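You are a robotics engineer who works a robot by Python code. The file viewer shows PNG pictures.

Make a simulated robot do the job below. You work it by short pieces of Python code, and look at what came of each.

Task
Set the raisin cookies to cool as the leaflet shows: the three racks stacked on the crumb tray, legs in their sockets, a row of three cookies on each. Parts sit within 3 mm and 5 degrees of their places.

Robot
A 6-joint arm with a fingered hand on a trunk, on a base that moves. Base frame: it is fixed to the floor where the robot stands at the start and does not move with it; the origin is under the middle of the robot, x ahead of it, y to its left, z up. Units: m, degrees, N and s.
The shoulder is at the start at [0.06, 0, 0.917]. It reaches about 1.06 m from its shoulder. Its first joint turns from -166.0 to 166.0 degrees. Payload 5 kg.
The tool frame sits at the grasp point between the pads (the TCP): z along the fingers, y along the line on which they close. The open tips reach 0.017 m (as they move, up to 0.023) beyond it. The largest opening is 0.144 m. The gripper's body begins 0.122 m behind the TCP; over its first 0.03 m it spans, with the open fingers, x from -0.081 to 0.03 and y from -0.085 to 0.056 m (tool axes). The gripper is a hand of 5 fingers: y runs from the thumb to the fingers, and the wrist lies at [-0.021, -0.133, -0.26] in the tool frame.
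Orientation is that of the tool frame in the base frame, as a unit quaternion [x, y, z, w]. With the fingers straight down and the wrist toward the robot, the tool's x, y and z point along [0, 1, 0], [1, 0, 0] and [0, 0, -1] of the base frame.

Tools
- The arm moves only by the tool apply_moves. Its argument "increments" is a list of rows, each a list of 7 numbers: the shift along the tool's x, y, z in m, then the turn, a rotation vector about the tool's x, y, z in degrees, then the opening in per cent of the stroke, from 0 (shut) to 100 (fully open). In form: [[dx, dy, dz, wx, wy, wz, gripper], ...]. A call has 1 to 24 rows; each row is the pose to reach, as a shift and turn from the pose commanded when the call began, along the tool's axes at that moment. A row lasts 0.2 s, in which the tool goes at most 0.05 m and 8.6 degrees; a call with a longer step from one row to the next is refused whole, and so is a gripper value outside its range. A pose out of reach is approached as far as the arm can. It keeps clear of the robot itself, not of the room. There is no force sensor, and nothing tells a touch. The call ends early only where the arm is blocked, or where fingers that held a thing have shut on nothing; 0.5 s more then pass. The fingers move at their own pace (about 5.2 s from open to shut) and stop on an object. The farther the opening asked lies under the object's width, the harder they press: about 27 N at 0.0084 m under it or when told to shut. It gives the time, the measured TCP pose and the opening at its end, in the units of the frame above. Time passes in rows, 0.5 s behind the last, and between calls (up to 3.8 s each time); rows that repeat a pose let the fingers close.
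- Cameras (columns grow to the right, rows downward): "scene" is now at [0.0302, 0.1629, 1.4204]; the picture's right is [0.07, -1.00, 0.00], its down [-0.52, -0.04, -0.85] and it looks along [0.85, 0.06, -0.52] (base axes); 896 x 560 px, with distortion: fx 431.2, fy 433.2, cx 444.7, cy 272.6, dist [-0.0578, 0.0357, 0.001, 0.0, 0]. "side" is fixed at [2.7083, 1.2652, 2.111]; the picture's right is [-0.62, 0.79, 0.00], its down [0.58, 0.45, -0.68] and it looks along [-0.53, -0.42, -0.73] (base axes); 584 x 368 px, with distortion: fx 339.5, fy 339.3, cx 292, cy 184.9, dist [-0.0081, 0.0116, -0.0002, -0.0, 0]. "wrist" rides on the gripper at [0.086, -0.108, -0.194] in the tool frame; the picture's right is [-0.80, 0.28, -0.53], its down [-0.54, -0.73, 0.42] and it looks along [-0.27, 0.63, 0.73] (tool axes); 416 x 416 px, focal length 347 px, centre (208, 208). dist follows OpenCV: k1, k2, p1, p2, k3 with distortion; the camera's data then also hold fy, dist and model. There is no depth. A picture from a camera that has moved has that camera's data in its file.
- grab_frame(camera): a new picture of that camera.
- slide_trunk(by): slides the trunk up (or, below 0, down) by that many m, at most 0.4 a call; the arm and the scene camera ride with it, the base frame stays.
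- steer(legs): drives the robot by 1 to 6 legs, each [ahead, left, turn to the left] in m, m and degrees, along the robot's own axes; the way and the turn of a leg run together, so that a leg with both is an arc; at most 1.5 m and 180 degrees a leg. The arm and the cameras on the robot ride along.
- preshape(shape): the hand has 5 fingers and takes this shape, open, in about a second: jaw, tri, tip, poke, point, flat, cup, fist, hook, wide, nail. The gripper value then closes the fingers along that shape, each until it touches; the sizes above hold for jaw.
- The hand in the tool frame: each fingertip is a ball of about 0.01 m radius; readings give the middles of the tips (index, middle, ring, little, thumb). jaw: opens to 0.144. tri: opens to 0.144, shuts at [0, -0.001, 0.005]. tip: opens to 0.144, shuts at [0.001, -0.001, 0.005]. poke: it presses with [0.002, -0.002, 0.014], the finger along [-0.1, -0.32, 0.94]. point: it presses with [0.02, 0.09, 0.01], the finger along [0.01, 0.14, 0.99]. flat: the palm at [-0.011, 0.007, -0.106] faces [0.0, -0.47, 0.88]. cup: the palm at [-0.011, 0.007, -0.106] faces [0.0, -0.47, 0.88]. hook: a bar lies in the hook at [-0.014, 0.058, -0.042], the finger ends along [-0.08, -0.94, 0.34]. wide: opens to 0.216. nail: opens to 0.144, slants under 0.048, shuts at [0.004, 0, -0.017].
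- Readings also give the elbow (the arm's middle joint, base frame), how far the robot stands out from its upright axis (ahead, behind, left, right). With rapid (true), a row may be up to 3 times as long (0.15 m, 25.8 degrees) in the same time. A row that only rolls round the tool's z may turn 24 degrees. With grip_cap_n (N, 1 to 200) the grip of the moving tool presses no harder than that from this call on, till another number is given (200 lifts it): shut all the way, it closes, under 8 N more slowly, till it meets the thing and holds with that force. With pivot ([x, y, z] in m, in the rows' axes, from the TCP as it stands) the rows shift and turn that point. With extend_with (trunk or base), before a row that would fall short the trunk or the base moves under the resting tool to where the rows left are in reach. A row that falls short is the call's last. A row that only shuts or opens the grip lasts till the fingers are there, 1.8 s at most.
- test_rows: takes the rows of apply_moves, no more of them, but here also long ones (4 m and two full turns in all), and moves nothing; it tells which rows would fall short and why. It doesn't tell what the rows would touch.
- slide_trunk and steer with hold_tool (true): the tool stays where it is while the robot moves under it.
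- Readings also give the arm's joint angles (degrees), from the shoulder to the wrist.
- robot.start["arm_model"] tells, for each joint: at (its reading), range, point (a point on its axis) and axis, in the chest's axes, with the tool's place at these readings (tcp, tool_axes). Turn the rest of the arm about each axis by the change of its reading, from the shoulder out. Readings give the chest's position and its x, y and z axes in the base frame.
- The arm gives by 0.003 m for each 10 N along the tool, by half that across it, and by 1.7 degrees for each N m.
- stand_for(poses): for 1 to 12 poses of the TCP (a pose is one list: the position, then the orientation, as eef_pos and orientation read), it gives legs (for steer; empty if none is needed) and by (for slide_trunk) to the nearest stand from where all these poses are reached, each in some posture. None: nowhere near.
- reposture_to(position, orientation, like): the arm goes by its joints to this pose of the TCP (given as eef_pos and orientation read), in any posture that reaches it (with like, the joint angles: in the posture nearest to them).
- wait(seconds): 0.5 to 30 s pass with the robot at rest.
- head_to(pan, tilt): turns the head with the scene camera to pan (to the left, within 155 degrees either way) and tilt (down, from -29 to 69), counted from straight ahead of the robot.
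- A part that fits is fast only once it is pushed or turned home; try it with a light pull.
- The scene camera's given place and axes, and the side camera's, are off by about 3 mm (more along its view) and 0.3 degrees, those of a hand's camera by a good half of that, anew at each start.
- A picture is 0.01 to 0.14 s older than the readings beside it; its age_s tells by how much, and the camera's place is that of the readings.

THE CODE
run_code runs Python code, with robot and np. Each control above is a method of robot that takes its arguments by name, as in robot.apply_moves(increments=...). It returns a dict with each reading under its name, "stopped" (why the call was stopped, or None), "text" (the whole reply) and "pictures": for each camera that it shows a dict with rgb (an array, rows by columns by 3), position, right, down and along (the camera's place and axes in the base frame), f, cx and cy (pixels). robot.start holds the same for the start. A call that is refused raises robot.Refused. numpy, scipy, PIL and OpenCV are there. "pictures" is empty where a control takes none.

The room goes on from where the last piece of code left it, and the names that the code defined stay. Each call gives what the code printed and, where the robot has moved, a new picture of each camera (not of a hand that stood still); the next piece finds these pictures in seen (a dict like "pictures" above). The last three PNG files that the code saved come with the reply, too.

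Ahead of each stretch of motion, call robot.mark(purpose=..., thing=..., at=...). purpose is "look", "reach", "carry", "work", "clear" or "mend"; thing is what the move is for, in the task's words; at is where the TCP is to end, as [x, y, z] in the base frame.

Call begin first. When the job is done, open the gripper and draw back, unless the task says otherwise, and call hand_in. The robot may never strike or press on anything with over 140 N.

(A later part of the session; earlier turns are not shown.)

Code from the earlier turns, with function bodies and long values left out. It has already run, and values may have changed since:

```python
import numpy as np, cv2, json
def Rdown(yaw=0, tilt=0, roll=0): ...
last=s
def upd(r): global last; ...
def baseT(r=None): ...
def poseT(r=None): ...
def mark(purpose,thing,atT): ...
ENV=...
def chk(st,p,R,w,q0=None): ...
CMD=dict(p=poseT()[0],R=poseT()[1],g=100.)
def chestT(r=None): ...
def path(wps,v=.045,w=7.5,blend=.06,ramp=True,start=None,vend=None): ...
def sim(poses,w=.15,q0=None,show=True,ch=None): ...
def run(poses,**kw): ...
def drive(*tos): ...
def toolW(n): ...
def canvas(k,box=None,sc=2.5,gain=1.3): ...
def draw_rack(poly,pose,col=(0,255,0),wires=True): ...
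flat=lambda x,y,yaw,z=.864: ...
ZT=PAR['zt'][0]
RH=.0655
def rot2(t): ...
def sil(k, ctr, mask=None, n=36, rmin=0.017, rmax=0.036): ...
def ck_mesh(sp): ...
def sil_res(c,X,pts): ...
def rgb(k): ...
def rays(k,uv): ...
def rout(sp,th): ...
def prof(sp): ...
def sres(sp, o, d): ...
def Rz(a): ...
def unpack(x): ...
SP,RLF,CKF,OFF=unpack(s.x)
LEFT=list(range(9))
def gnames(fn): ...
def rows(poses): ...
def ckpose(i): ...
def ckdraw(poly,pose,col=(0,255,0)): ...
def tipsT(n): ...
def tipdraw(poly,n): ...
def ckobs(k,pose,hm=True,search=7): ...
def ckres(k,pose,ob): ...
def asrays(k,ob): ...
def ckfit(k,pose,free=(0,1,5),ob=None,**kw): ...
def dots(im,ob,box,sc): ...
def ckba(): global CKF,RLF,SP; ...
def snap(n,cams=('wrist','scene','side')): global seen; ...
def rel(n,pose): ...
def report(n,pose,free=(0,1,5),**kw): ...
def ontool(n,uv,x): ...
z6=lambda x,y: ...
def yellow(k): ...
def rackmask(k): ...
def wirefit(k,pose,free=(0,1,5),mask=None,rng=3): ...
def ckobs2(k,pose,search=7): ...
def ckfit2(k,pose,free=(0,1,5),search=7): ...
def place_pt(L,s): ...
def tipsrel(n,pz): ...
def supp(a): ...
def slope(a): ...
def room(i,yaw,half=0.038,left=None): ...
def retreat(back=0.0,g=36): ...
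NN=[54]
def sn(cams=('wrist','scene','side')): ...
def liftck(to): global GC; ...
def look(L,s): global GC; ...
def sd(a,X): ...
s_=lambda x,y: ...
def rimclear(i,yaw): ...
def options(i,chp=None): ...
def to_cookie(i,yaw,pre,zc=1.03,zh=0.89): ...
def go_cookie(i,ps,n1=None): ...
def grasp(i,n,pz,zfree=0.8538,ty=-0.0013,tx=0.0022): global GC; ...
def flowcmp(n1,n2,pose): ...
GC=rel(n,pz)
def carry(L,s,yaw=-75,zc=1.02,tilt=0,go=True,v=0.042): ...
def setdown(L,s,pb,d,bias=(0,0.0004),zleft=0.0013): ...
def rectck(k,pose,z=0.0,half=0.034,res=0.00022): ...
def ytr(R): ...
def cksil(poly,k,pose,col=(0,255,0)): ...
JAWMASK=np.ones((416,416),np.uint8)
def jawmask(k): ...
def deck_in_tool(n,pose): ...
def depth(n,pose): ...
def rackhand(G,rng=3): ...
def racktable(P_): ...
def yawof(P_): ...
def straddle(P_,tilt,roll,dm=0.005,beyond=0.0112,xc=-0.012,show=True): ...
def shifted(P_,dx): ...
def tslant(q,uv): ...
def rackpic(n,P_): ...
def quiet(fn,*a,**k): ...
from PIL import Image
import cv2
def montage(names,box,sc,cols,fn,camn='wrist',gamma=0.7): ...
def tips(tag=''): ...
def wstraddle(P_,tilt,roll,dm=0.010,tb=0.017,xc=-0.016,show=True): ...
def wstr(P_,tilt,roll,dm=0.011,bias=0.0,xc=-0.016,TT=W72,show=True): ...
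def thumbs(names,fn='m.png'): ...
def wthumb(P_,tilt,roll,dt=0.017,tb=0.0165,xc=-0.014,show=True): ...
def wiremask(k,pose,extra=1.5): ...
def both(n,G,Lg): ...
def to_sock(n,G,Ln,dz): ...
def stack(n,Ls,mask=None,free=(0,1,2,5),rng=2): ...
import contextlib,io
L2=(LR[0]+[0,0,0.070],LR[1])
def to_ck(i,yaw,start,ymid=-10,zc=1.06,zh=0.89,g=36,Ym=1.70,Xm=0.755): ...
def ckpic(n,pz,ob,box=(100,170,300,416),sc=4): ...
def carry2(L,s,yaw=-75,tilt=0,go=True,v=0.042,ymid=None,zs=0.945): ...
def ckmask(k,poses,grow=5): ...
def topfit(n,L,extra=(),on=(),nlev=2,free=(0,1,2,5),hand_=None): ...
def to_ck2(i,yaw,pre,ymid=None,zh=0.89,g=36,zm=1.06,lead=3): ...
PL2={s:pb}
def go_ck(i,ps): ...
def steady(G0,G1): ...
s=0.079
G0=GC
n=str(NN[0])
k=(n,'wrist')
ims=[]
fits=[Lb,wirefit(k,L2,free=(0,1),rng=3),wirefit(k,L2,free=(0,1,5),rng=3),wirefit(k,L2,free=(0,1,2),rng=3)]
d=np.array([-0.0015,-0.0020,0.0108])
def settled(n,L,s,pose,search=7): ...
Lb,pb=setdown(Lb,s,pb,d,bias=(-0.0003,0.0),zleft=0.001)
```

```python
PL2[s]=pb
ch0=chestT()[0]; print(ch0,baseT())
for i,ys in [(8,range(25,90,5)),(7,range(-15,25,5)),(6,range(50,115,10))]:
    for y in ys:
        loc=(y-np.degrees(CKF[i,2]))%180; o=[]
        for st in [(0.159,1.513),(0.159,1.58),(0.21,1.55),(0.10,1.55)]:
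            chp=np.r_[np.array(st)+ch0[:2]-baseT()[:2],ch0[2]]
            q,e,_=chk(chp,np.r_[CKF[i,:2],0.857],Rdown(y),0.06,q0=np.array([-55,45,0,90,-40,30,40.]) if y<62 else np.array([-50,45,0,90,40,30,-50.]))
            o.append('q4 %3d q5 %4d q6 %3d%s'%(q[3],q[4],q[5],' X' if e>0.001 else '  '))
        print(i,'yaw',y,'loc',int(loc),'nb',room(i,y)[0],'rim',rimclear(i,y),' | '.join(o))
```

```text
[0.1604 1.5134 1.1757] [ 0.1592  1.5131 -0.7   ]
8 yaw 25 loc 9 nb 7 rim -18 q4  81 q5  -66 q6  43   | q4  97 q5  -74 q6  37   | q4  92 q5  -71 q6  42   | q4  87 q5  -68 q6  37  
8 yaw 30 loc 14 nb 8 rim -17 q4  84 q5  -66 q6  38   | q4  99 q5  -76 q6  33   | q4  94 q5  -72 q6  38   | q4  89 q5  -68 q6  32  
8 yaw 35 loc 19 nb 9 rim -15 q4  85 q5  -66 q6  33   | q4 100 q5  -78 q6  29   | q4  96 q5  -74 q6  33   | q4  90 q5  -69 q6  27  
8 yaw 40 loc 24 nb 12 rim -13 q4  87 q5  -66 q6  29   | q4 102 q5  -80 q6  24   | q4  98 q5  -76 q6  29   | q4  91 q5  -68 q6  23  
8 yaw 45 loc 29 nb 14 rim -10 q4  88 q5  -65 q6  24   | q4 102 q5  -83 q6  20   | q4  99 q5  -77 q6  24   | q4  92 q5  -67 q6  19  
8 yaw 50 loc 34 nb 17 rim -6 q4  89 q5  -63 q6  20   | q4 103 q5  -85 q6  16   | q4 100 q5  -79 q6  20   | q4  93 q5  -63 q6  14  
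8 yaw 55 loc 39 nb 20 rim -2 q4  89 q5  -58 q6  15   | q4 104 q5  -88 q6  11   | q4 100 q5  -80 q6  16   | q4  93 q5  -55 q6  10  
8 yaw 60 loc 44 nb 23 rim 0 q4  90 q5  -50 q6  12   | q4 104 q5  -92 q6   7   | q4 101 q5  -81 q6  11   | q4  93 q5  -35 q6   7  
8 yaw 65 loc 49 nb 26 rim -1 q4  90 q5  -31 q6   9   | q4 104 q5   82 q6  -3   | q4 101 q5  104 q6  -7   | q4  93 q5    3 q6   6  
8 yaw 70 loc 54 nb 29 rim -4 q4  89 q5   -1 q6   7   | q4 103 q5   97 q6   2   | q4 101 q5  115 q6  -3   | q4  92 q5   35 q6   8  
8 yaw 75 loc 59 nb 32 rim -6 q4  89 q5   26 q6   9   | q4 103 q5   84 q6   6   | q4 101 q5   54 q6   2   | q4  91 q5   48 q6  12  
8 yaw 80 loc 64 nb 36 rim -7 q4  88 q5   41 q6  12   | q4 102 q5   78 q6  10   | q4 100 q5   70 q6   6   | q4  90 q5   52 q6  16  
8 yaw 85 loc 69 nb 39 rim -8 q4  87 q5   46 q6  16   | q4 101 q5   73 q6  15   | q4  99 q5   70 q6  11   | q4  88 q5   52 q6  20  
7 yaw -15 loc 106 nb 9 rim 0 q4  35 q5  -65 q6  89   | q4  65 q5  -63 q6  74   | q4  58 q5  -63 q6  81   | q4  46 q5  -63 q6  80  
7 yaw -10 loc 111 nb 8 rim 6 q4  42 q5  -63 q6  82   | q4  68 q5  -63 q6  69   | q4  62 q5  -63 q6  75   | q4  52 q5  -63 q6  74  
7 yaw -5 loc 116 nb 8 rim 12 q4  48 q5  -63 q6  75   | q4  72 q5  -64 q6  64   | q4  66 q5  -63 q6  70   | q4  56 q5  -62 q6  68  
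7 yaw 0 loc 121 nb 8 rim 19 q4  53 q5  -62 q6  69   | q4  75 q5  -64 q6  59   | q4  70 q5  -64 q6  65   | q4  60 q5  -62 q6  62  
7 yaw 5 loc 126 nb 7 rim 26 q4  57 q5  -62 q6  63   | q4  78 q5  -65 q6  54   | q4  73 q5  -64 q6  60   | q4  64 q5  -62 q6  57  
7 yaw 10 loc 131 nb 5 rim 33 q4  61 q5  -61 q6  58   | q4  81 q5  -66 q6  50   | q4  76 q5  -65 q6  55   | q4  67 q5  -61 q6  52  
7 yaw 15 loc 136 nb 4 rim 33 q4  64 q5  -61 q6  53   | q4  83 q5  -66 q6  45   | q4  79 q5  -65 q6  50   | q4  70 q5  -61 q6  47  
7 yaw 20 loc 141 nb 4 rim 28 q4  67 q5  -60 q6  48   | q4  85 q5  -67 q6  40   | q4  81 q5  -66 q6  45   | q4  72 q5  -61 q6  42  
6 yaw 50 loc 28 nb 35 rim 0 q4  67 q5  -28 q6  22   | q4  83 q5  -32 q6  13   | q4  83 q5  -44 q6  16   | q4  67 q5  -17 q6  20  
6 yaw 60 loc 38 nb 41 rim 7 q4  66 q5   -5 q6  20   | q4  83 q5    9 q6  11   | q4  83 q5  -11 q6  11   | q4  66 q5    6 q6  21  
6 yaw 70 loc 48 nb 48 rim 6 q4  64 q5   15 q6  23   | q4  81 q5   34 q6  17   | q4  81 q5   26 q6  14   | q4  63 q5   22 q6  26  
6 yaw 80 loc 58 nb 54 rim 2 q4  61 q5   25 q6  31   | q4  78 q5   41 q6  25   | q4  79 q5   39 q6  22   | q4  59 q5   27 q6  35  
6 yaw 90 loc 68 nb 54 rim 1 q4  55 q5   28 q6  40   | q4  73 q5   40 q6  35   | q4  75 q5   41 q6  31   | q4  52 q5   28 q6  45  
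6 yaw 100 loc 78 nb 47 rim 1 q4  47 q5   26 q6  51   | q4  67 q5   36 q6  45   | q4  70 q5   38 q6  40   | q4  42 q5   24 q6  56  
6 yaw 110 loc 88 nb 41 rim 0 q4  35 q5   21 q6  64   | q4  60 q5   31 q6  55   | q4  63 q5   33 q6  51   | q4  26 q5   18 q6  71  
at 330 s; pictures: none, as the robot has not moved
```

```python
print(list(ENV))
PC=flat(0.8218,2.3405,2.5,0.8619)
W77=np.array([[0.009,0.0932,-0.0022],[-0.016,0.0935,-0.0012],[-0.039,0.0935,-0.0063],[-0.061,0.0902,-0.033],[0,-0.0946,-0.0042]])
def wthumb2(P_,tilt,roll,dt=0.017,tb=0.0165,xc=-0.012,TT=W77,show=True):
    R=Rdown(yawof(P_)+1.0,tilt,roll); c=P_[0]+[0,0,RH]; ex=P_[1][:,0]
    A=np.array([ex,[0,0,1],R[:,0]]); th=R@TT[4]
    p=np.linalg.solve(A,[ex@c-0.07-tb-ex@th,c[2]-dt-th[2],R[:,0]@c-xc])
    dy=TT[4,1]+0.0991; WC=np.array([[0.0072,0.0651+dy,0.0049],[-0.0151,0.0608+dy,0.0057],[-0.0395,0.0641+dy,0.0004],[-0.06,0.0642+dy,-0.02],TT[4]+[0,0.0026,0.0017]])
    for T_ in (TT,WC):
        t=(p+T_@R.T-P_[0])@P_[1]
        if show: print(np.round(p,4),'beyond',np.round((np.abs(t[:,0])-0.07)*1e3,1),'depth',np.round((RH-t[:,2])*1e3,1))
    return p,R
pgC,RgC=wthumb2(PC,-5.5,3.5,dt=0.018)
for st in [(0.03,1.98),(0.03,2.03),(0.03,2.08),(0.03,2.15)]:
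    chp=np.r_[st,ch0[2]]; print(st,chk(chp,pgC,RgC,0.166,q0=np.array([-30,50,0,60,-50,30,60.])),chk(chp,pgC+[-0.2,0,0.16],RgC,0.166,q0=np.array([-30,20,0,100,-50,30,60.])))
pre=retreat(0.0,36); p,R,g=pre[-1]
psA=pre+path([(np.r_[p[:2],1.05],R,45),(np.array([0.75,p[1]+0.08,1.07]),Rdown(-68,0),60),(np.array([0.765,1.70,1.06]),Rdown(-8,-2),100),(np.array([0.775,1.83,1.03]),Rdown(2,-4),100)],start=(p,R,g))
sim(psA,0.144)
# wall position near the third rack
k=(str(NN[0]),'side'); im,poly=canvas(k,(150,180,400,368),5,1.4)
for Xw in (0.945,0.955,0.965): poly(np.linspace([Xw,1.6,ZT],[Xw,2.7,ZT],10),(255,255,0) if Xw==0.955 else (0,255,255))
Image.fromarray(im).save('a.png')
k=(str(NN[0]),'scene'); im,poly=canvas(k,(40,90,480,400),3,1.4)
poly(np.linspace([0.955,1.9,ZT],[0.955,2.7,ZT],10),(255,255,0)); draw_rack(poly,PC,wires=False)
Image.fromarray(im).save('b.png')
```

```text
['towerleaf', 'pressleaf', 'gus1', 'gus2', 'wall']
[0.8293 2.3538 0.9143] beyond [30.4 31.4 31.4 26.1 16.5] depth [  1.4   3.9   0.3 -24.6  18. ]
[0.8293 2.3538 0.9143] beyond [ 7.6  3.9  7.3  5.9 13.8] depth [10.9 13.4  9.3 -9.7 19.4]
(0.03, 1.98) (array([-29.,  54.,   0.,  70., -50.,  24.,  57.]), 0.0, [(0.002, 'wall', 143), (0.505, 'pressleaf', 2)]) (array([-40.,  16.,   0., 106., -58.,  34.,  67.]), 0.0, [(0.202, 'wall', 143), (0.51, 'pressleaf', 0)])
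(0.03, 2.03) (array([-25.,  50.,   0.,  77., -51.,  19.,  58.]), 0.0, [(0.002, 'wall', 143), (0.537, 'pressleaf', 2)]) (array([-36.,  12.,   0., 112., -56.,  29.,  65.]), 0.0, [(0.202, 'wall', 143), (0.541, 'pressleaf', 0)])
(0.03, 2.08) (array([-21.,  47.,   0.,  82., -50.,  15.,  57.]), 0.0, [(0.002, 'wall', 143), (0.569, 'pressleaf', 3)]) (array([-31.,   8.,   0., 117., -53.,  25.,  61.]), 0.0, [(0.202, 'wall', 143), (0.574, 'pressleaf', 0)])
(0.03, 2.15) (array([-15.,  44.,   0.,  88., -44.,   9.,  49.]), 0.0, [(0.002, 'wall', 143), (0.6, 'pressleaf', 8)]) (array([-22.,   3.,   0., 122., -43.,  18.,  49.]), 0.0, [(0.202, 'wall', 143), (0.623, 'pressleaf', 0)])
0 [0.739 1.021 1.008] [ 38.  33.   0.  89. -50.  39.  56.] 0.0 (0.077, 'towerleaf', 164)
1 [0.739 1.021 1.012] [ 38.  32.   0.  89. -50.  39.  55.] 0.0 (0.078, 'towerleaf', 164)
2 [0.739 1.021 1.022] [ 38.  32.   0.  89. -49.  40.  54.] 0.0 (0.079, 'towerleaf', 164)
3 [0.74  1.026 1.043] [ 38.  30.   0.  88. -48.  42.  51.] 0.0 (0.082, 'towerleaf', 163)
4 [0.745 1.063 1.058] [ 35.  25.   0.  93. -48.  42.  50.] 0.0 (0.091, 'towerleaf', 163)
5 [0.749 1.105 1.066] [ 32.  21.   0.  98. -47.  41.  50.] 0.0 (0.1, 'towerleaf', 163)
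6 [0.751 1.149 1.069] [ 29.  17.   0. 103. -48.  39.  51.] 0.0 (0.097, 'pressleaf', 117)
7 [0.752 1.194 1.068] [ 25.  14.   0. 108. -48.  37.  52.] 0.0 (0.092, 'pressleaf', 117)
8 [0.753 1.239 1.068] [ 22.  11.   0. 112. -49.  35.  53.] 0.0 (0.087, 'pressleaf', 117)
9 [0.755 1.284 1.067] [ 17.   8.   0. 116. -49.  34.  54.] 0.0 (0.083, 'pressleaf', 117)
10 [0.756 1.329 1.066] [ 13.   6.   0. 119. -50.  33.  56.] 0.0 (0.079, 'pressleaf', 117)
11 [0.757 1.374 1.065] [  8.   4.   0. 121. -51.  33.  57.] 0.0 (0.076, 'pressleaf', 117)
12 [0.758 1.419 1.065] [  4.   3.   0. 122. -52.  32.  58.] 0.0 (0.073, 'pressleaf', 117)
13 [0.759 1.463 1.064] [ -1.   2.   0. 123. -53.  32.  59.] 0.0 (0.07, 'pressleaf', 117)
14 [0.76  1.508 1.063] [ -6.   2.   0. 124. -54.  32.  60.] 0.0 (0.067, 'pressleaf', 117)
15 [0.761 1.553 1.062] [-11.   3.   0. 123. -54.  33.  61.] 0.0 (0.065, 'pressleaf', 117)
16 [0.762 1.598 1.062] [-16.   4.   0. 122. -55.  33.  62.] 0.0 (0.064, 'pressleaf', 117)
17 [0.764 1.643 1.061] [-20.   5.   0. 121. -55.  33.  62.] 0.0 (0.065, 'pressleaf', 117)
18 [0.765 1.688 1.058] [-24.   7.   0. 119. -56.  33.  63.] 0.0 (0.072, 'wall', 125)
19 [0.768 1.732 1.052] [-28.  10.   0. 116. -57.  32.  64.] 0.0 (0.07, 'wall', 125)
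20 [0.771 1.775 1.043] [-32.  14.   0. 113. -59.  32.  67.] 0.0 (0.068, 'wall', 125)
21 [0.773 1.81  1.035] [-35.  17.   0. 111. -61.  31.  69.] 0.0 (0.066, 'wall', 134)
22 [0.775 1.83  1.03 ] [-36.  19.   0. 109. -62.  31.  70.] 0.0 (0.063, 'wall', 143)
rows 23 min clear (0.063, 'wall', 143, 22) max joint step 5.1 ik err 0.0 end q [-36.  19.   0. 109. -62.  31.  70.]
at 330 s; pictures: a.png, b.png
```

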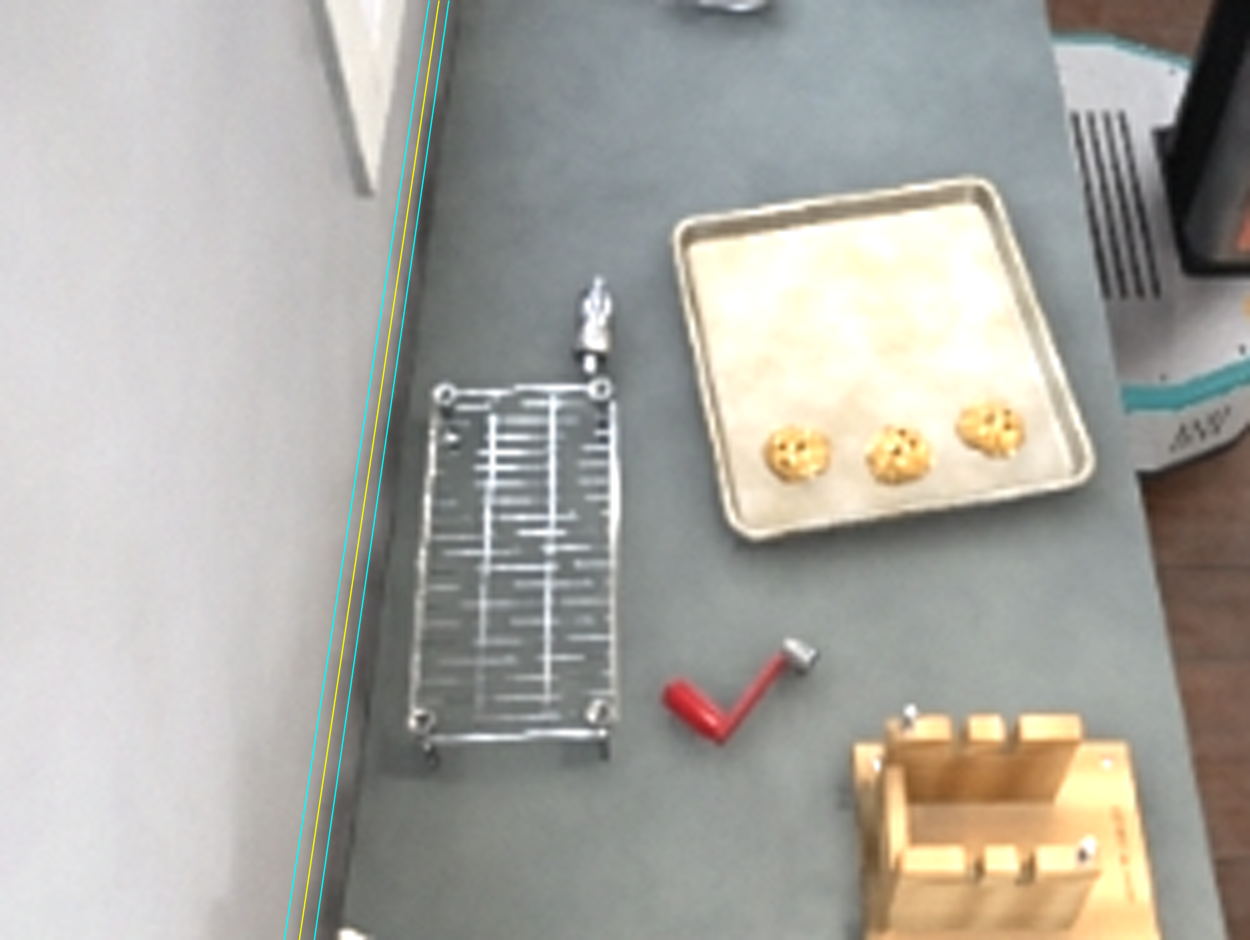

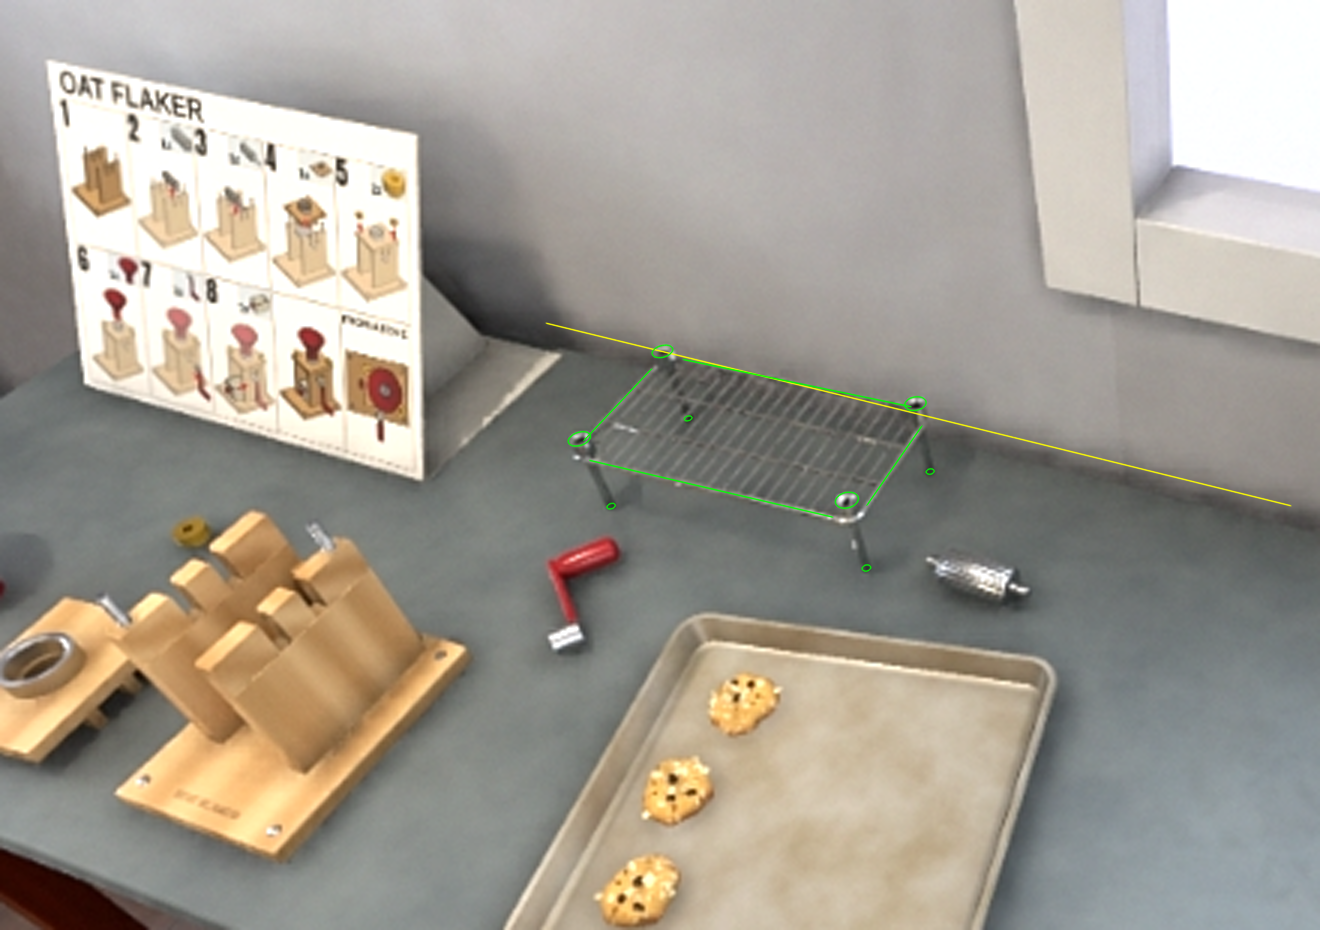

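```python
pre=retreat(0.0,38); p,R,g=pre[-1]
ps=pre+path([(np.r_[p[:2],1.052],R,50),(np.array([0.748,p[1]+0.045,1.075]),Rdown(-70,0),60)],start=(p,R,g),v=0.035,blend=0.02)
sim(ps,0.216,show=False)
mark('clear','raisin cookie',ps[-1][0]); run(ps,grip_cap_n=27)
upd(robot.preshape(shape='wide')); CMD['g']=100
n=sn(); k=(n,'wrist')
def levelcheck(n,L,PL,hand_=None):
    k=(n,'wrist'); hm=(JAWMASK>0) if hand_ is None else hand_
    m=hm&~ckmask(k,[place_pt(L,q) for q in PL],3)
    Lq=wirefit(k,L,free=(0,1,5),mask=m,rng=3); Lq=wirefit(k,Lq,free=(0,1,2,5),mask=m,rng=0.5); print(Lq[0],round(yawof(Lq),2))
    im,poly=canvas(k,(0,80,340,416),3.6,1.6); draw_rack(poly,Lq,wires=False)
    for s_,pose in PL.items():
        t=place_pt(Lq,s_); g0=(t,Rz(np.arctan2(pose[1][1,0],pose[1][0,0])))
        try:
            pq,ob=ckfit2(k,g0,search=5); print(s_,'cookie - place',np.round((pq[0]-t)*1e3,1)); dots(im,ob,(0,80,340,416),3.6)
        except Exception as e: print(s_,'no fit',e)
        ckdraw(poly,g0)
    Image.fromarray(im).save('a.png'); return Lq
Lq=levelcheck(n,L2,PL2)
```

```text
rows 7 min clear (0.077, 'towerleaf', 164, 0) max joint step 2.7 ik err 0.0 end q [ 35.  24.   0.  92. -46.  43.  46.]
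t 331.4 at [0.7515 1.0651 1.0724] err mm [ 3.5 -0.4 -2.6] deg [ 0.07 -0.09  0.  ] w 0.0854 q [34.8, 24.8, 0.0, 91.7, -46.0, 42.9, 46.9] chest z 1.1756
125 tool [0.75   1.0655 1.0713] off cmd mm [ 2.  -0.1 -3.7] deg [ 0.09 -0.02  0.1 ]
('125', 'wrist') wirefit [1.39 0.75 0.57] score 1.181 347
('125', 'wrist') wirefit [-0.05  0.05  0.08 -0.05] score 1.186 368
[0.7442 0.9431 0.9393] 0.93
('125', 'wrist') cookie [0.744  0.8621 1.007 ] up [0. 0. 1.] n 0 31 rms 0.44 in tool [-75.6 189.   64. ]
-0.079 cookie - place [-1.5 -1.5  0. ]
('125', 'wrist') cookie [0.7444 0.942  1.0076] up [0. 0. 1.] n 3 43 rms 1.32 in tool [-47.8 114.1  63.6]
0.0 cookie - place [ 0.1 -0.7  0. ]
('125', 'wrist') cookie [0.742  1.0233 1.0081] up [0. 0. 1.] n 3 28 rms 1.52 in tool [-22.1  36.9  63.1]
0.079 cookie - place [-0.9  1.7  0. ]
at 332 s; pictures: scene, wrist, side, a.png
```

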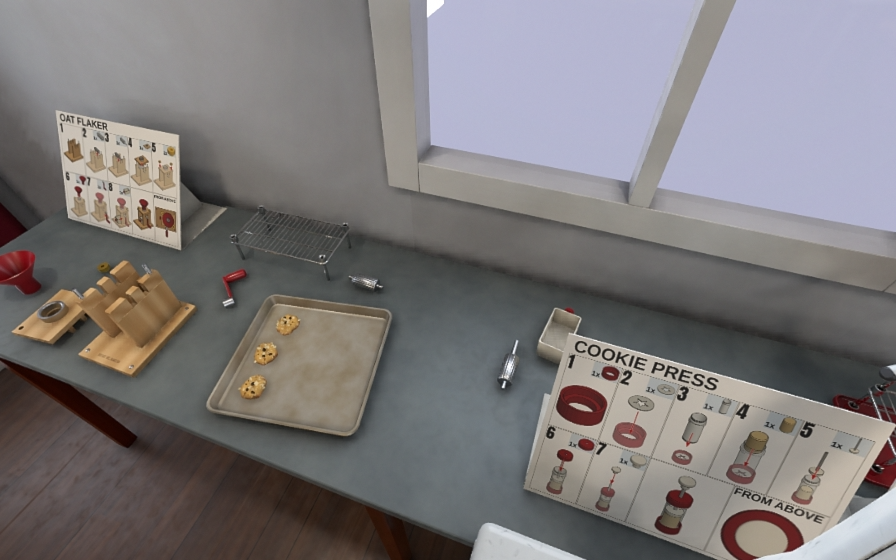

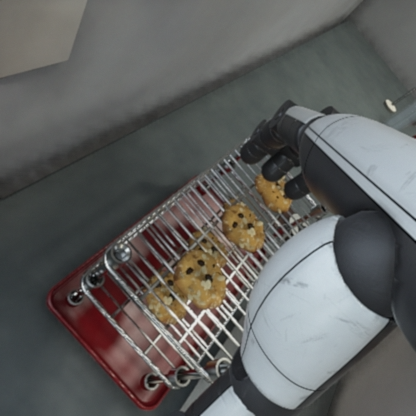

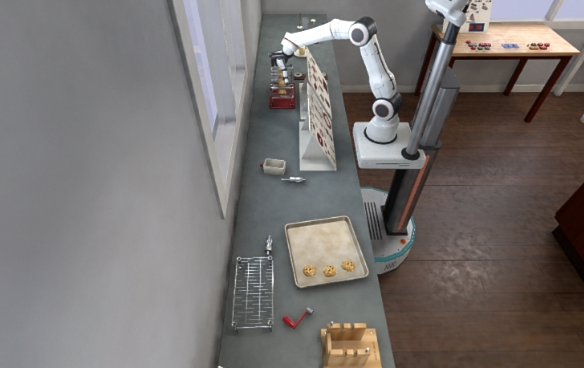

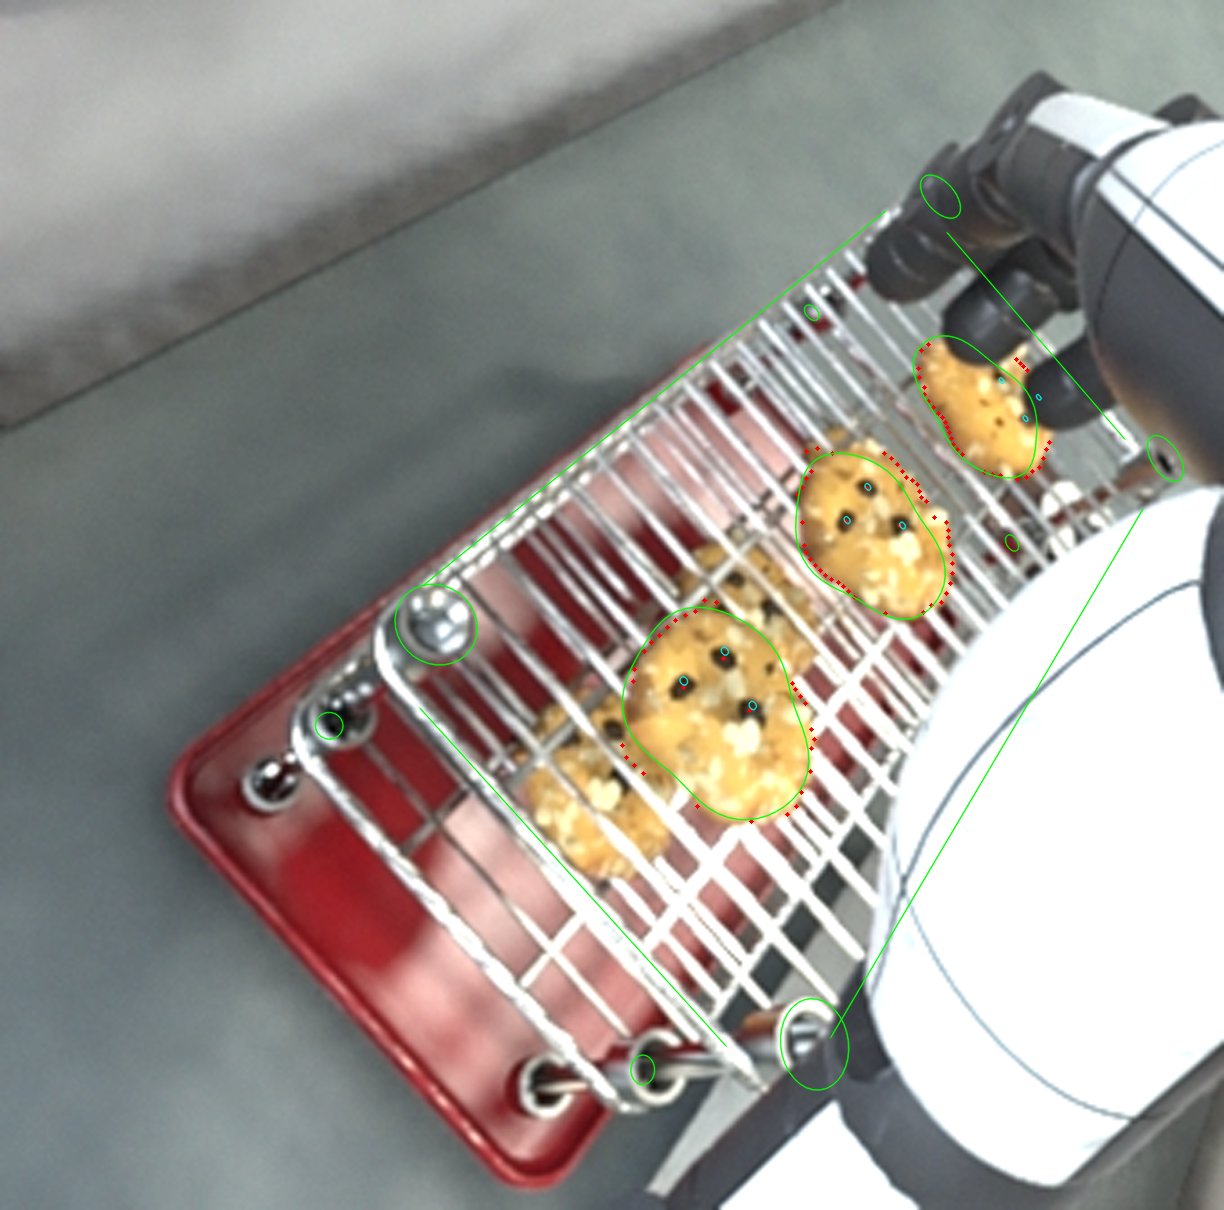

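```python
k=('125','wrist'); ims=[]
for box in [(100,232,142,274),(205,348,247,390),(300,188,342,230),(72,258,114,300),(160,355,202,397)]:
    im,poly=canvas(k,box,9,1.2)
    for x in range(0,42,5): cv2.line(im,(int((x+.5)*9),0),(int((x+.5)*9),6),(255,0,0)); cv2.line(im,(0,int((x+.5)*9)),(6,int((x+.5)*9)),(255,0,0))
    ims.append(im)
Image.fromarray(np.hstack(ims)).save('a.png')
m=(JAWMASK>0)&~ckmask(k,[place_pt(L2,q) for q in PL2],3)
for fr in [(0,1),(0,1,2),(0,1,2,3,4,5)]:
    Lq=wirefit(k,L2,free=fr,mask=m,rng=3)
    for s_,pose in PL2.items():
        t=place_pt(Lq,s_)
        with contextlib.redirect_stdout(io.StringIO()): pq,ob=ckfit2(k,(t,Rz(np.arctan2(pose[1][1,0],pose[1][0,0]))),search=5)
        print('  ',s_,np.round((pq[0]-t)*1e3,1))
```

```text
('125', 'wrist') wirefit [1.3  0.77] score 1.131 347
   -0.079 [ 5.4 -2.7  0. ]
   0.0 [ 0.8 -1.   0. ]
   0.079 [-1.   1.4  0. ]
('125', 'wrist') wirefit [ 1.    0.06 -1.21] score 1.142 347
   -0.079 [ 6.7 -3.9  0. ]
   0.0 [ 0.8 -1.6  0. ]
   0.079 [-0.9  1.3  0. ]
('125', 'wrist') wirefit [ 0.67 -1.63 -3.47 -1.22  0.79  0.32] score 1.236 347
   -0.079 [0.6 0.6 0. ]
   0.0 [ 0.6 -0.3  0. ]
   0.079 [-1.   1.5  0. ]
at 332 s; pictures: a.png
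```

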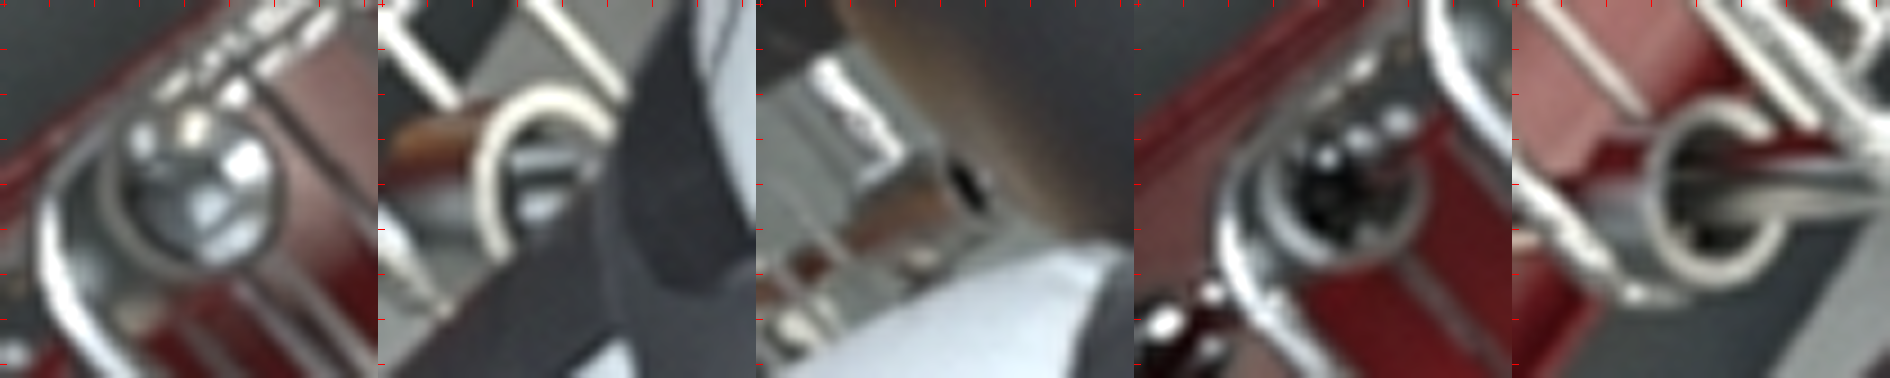

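```python
ps=path([(np.array([0.765,1.70,1.06]),Rdown(-8,-2),80),(np.array([0.785,1.85,1.03]),Rdown(3,-4),77)])
sim(ps,0.2,show=False)
mark('reach','third rack',pgC); run(ps)
b0=baseT(); drive([0.03,1.70,0.0],[0.03,2.0,0.0])
n=sn(); p,R=toolW(n); CMD.update(p=(p+poseT()[0])/2,R=R); print(CMD['p'],ytr(R),chestT()[0]); tips()
```

```text
rows 19 min clear (0.029, 'wall', 139, 18) max joint step 5.9 ik err 0.0 end q [-37.  21.   0. 105. -60.  32.  67.]
t 337.4 at [0.7867 1.8496 1.0296] err mm [ 1.7 -0.4 -0.4] deg [0.13 0.16 0.06] w 0.1658 q [-36.6, 20.9, 0.0, 105.4, -59.2, 31.4, 66.3] chest z 1.1763
t 340.6 None [0.0214 2.0005 0.    ] [0.6541 2.3429 1.0298]
126 tool [0.6529 2.3411 1.0295] off cmd mm [-1.1 -1.8 -0.3] deg [-0.08  0.03 -0.09]
[0.6535 2.342  1.0296] [ 3.5 -3.7 -0.2] [0.0303 2.0043 1.1759]
 t 340.6 y [ 93.1  94.   93.4  91.1 -94.1] z [ -2.5  -0.9  -6.8 -33.1  -4.2] w 0.1658 off [0.6 0.9 0.2] ytr [ 3.5 -3.8 -0.1]
at 341 s; pictures: scene, wrist, side
```

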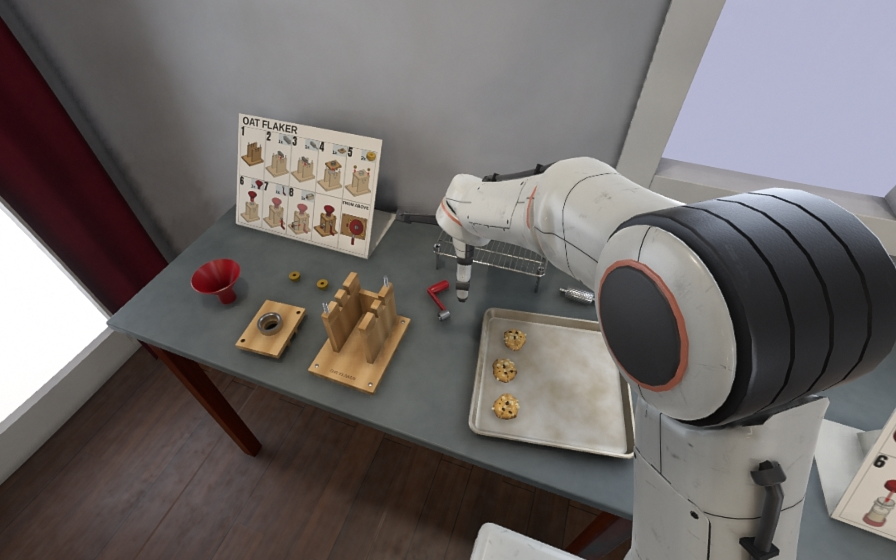

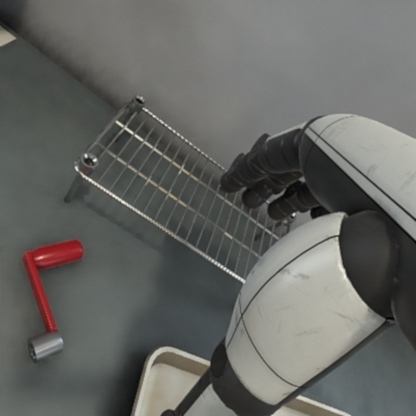

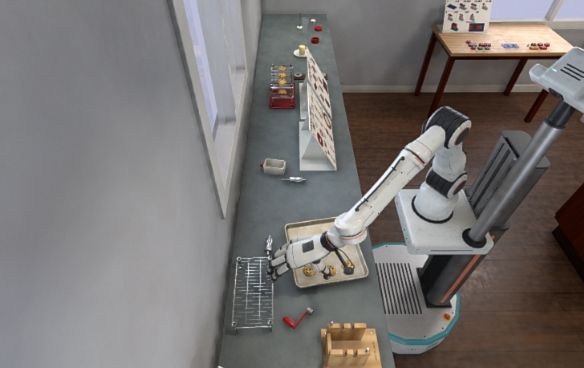

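```python
CMD.update(R=Rdown(3.5,-3.9,0),p=CMD['p']-[0.001,0,-0.0004])
k=(n,'wrist'); Pq=wirefit(k,PC,mask=jawmask(k),rng=4); print(Pq[0],yawof(Pq))
assert np.linalg.norm(Pq[0]-PC[0])<0.006
ph=pgC+[-0.004,0,0.036]
ps=path([(ph+[-0.015,0,0.03],RgC,77),(ph,RgC,77)],v=0.04,blend=0.03); sim(ps,0.166,show=False)
mark('reach','third rack',pgC); run(ps); tips('hover')
n=sn(); k=(n,'wrist'); PC=wirefit(k,PC,mask=jawmask(k),rng=4); print(PC[0],yawof(PC)); depth(n,PC); deck_in_tool(n,PC)
im,poly=canvas(k,(0,80,416,416),2.6,1.4); draw_rack(poly,PC); Image.fromarray(im).save('a.png')
im,poly=canvas((n,'side'),(200,220,330,350),6,1.3); Image.fromarray(im).save('b.png')
```

```text
('126', 'wrist') wirefit [-1.74 -1.93 -0.09] score 0.660 1012
[0.82   2.3386 0.8619] 2.4075793943335984
rows 7 min clear (0.006, 'wall', 143, 6) max joint step 6.2 ik err 0.0 end q [-28.  48.   0.  75. -46.  24.  52.]
t 342.4 at [0.8265 2.3532 0.9494] err mm [ 1.3 -0.7 -0.9] deg [-0.22  0.3   0.05] w 0.1658 q [-27.6, 48.1, 0.0, 74.3, -45.3, 24.8, 50.8] chest z 1.1765
hover t 342.4 y [ 93.1  94.   93.4  91.1 -94.1] z [ -2.5  -0.9  -6.8 -33.1  -4.2] w 0.1658 off [ 1.3 -0.7 -0.9] ytr [ 3.6 -5.2  3.3]
127 tool [0.8248 2.3532 0.9503] off cmd mm [-0.5 -0.6 -0. ] deg [-0.26  0.25  0.1 ]
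('127', 'wrist') wirefit [-1.22 -0.29  0.01] score 0.547 926
[0.8206 2.3402 0.8619] 2.513125973854132
  tips beyond rim line [27.1 28.7 28.1 24.  19.3] below deck [-34.3 -31.4 -35.9 -60.6 -18.5]
deck centre in tool [-14.   -7.1  21.5] up [ 0.057  0.091 -0.994] long axis [0.998 0.019 0.059]
at 342 s; pictures: scene, wrist, side, a.png, b.png
```

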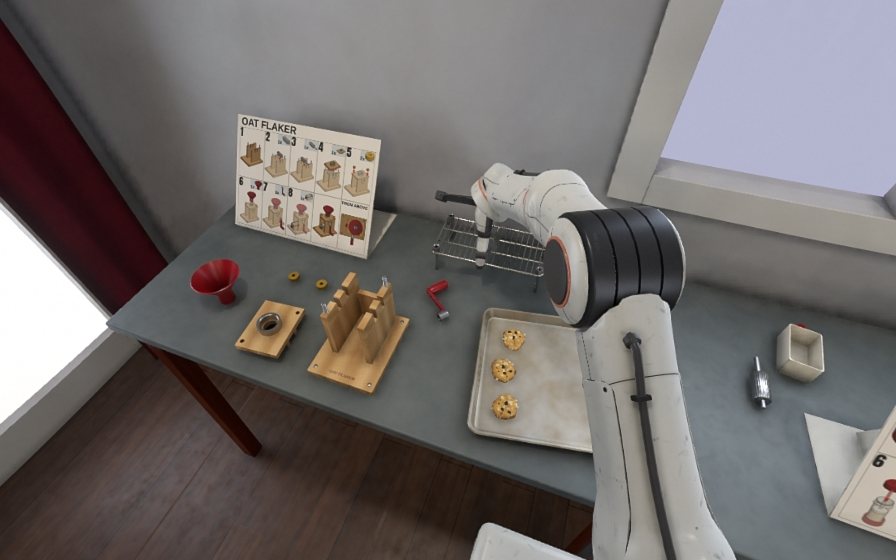

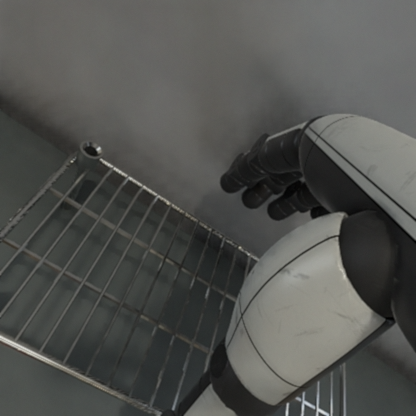

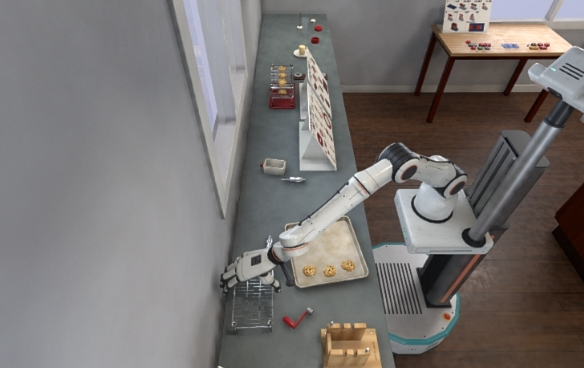

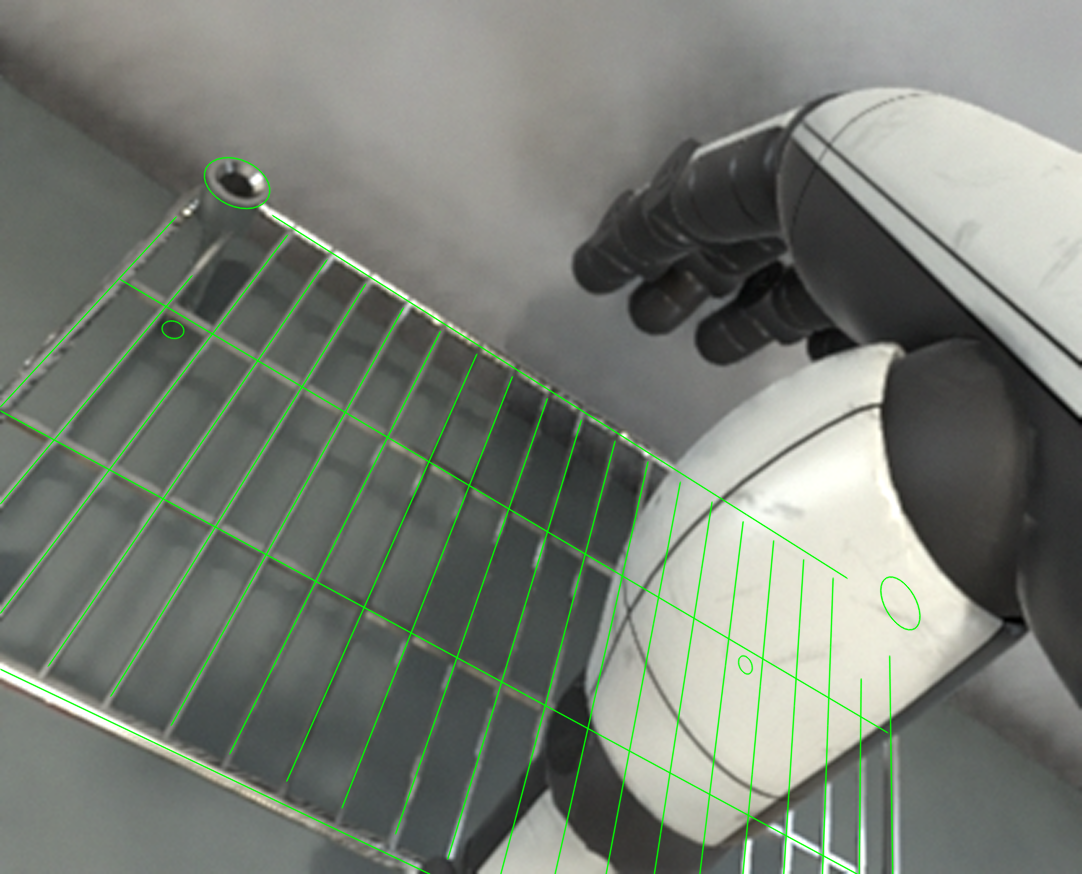

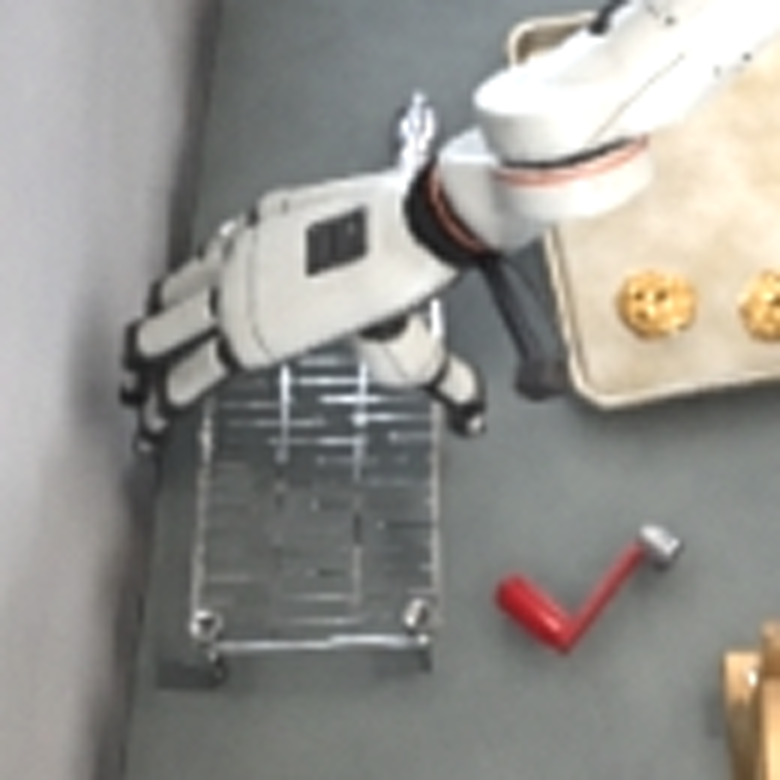

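```python
p0=CMD['p'].copy(); Rq=Rdown(3.4,-6.0,3.7); pd_=p0+[0.005,-0.0012,-0.0355]
mark('reach','third rack',pd_)
run([(p0+[0.002,-0.0005,-0.014],Rq,79),(p0+[0.004,-0.001,-0.028],Rq,79),(pd_,Rq,79)]); tips('down')
n,Pn,GA=racktable(PC)
p,R=toolW(n); t=(p+np.array(last['fingertips'])@R.T-Pn[0])@Pn[1]; tb=-t[4,0]-0.07; dt=RH-t[4,2]
if 0.0135<tb<0.0185 and 0.0145<dt<0.021:
    run([(pd_,Rq,0)],grip_cap_n=4); tips('closed'); n,Pn,GA=racktable(Pn)
im,poly=canvas((n,'wrist'),(0,80,416,416),2.6,1.5); draw_rack(poly,Pn); Image.fromarray(im).save('a.png')
```

```text
t 343.4 at [0.8299 2.3514 0.9138] err mm [-0.3 -1.3 -1. ] deg [-0.33  0.39  0.12] w 0.1695 q [-27.4, 51.7, 0.0, 73.7, -50.6, 21.8, 57.8] chest z 1.1765
down t 343.4 y [ 95.3  95.4  96.4  90.7 -96.1] z [ -4.7  -3.2  -8.1 -32.9  -5.1] w 0.1695 off [-0.3 -1.3 -1. ] ytr [ 3.6 -5.6  3.4]
128 tool [0.8306 2.3509 0.9129] off cmd mm [ 0.4 -1.7 -1.9] deg [-0.26  0.37  0.28]
('128', 'wrist') wirefit [-0.79 -1.87  0.  ] score 0.528 860
('128', 'wrist') wirefit [ 0.51 -0.04 -0.91  0.11  0.4   0.02] score 0.645 854
[0.8198 2.3383 0.8619]
deck centre in tool [-10.9 -10.2 -16.2] up [ 0.06   0.098 -0.993] long axis [0.998 0.021 0.062]
  tips beyond rim line [35.5 36.4 37.6 30.1 14.7] below deck [ -0.    2.9  -0.6 -23.4  18.8]
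[0.8199 2.3384 0.8609]
deck centre in tool [-11.   -9.7 -15.2] up [ 0.058  0.105 -0.993] long axis [0.998 0.021 0.06 ]
  tips beyond rim line [35.  35.9 37.  29.4 15.1] below deck [ -1.7   1.2  -2.4 -25.2  18.4]
[[0.0084, 0.0953, -0.0047], [-0.0158, 0.0954, -0.0032], [-0.04, 0.0964, -0.0081], [-0.0607, 0.0907, -0.0329], [0.0002, -0.0961, -0.0051]]
t 346.4 at [0.8302 2.3512 0.9142] err mm [-0.1 -1.4 -0.6] deg [-0.13  0.22 -0.13] w 0.1427 q [-27.4, 51.6, 0.0, 73.7, -51.2, 21.9, 58.6] chest z 1.1764
closed t 346.4 y [ 73.8  64.1  66.   64.9 -93.5] z [  5.8   6.1   0.6 -19.2  -3.5] w 0.1427 off [-0.1 -1.4 -0.6] ytr [ 3.3 -5.8  3.6]
129 tool [0.8315 2.3509 0.9142] off cmd mm [ 1.3 -1.8 -0.6] deg [-0.26  0.24 -0.08]
('129', 'wrist') wirefit [ 0.71  1.52 -1.27] score 0.638 857
('129', 'wrist') wirefit [-0.08 -0.01  0.1   0.06  0.07  0.  ] score 0.623 868
[0.8196 2.3398 0.8619]
deck centre in tool [ -9.5 -11.2 -14.9] up [ 0.06   0.1   -0.993] long axis [0.997 0.036 0.064]
  tips beyond rim line [15.8  7.2  9.5  7.4 11.2] below deck [11.1 13.8  9.5 -8.8 19. ]
[0.8195 2.3399 0.862 ]
deck centre in tool [ -9.5 -11.2 -15. ] up [ 0.059  0.101 -0.993] long axis [0.997 0.036 0.063]
  tips beyond rim line [15.9  7.3  9.6  7.5 11.1] below deck [11.  13.7  9.5 -8.9 19.2]
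[[0.0079, 0.0738, 0.0058], [-0.016, 0.0641, 0.0061], [-0.0397, 0.066, 0.0006], [-0.0602, 0.0649, -0.0192], [0.0004, -0.0935, -0.0035]]
at 346 s; pictures: scene, wrist, side, a.png
```

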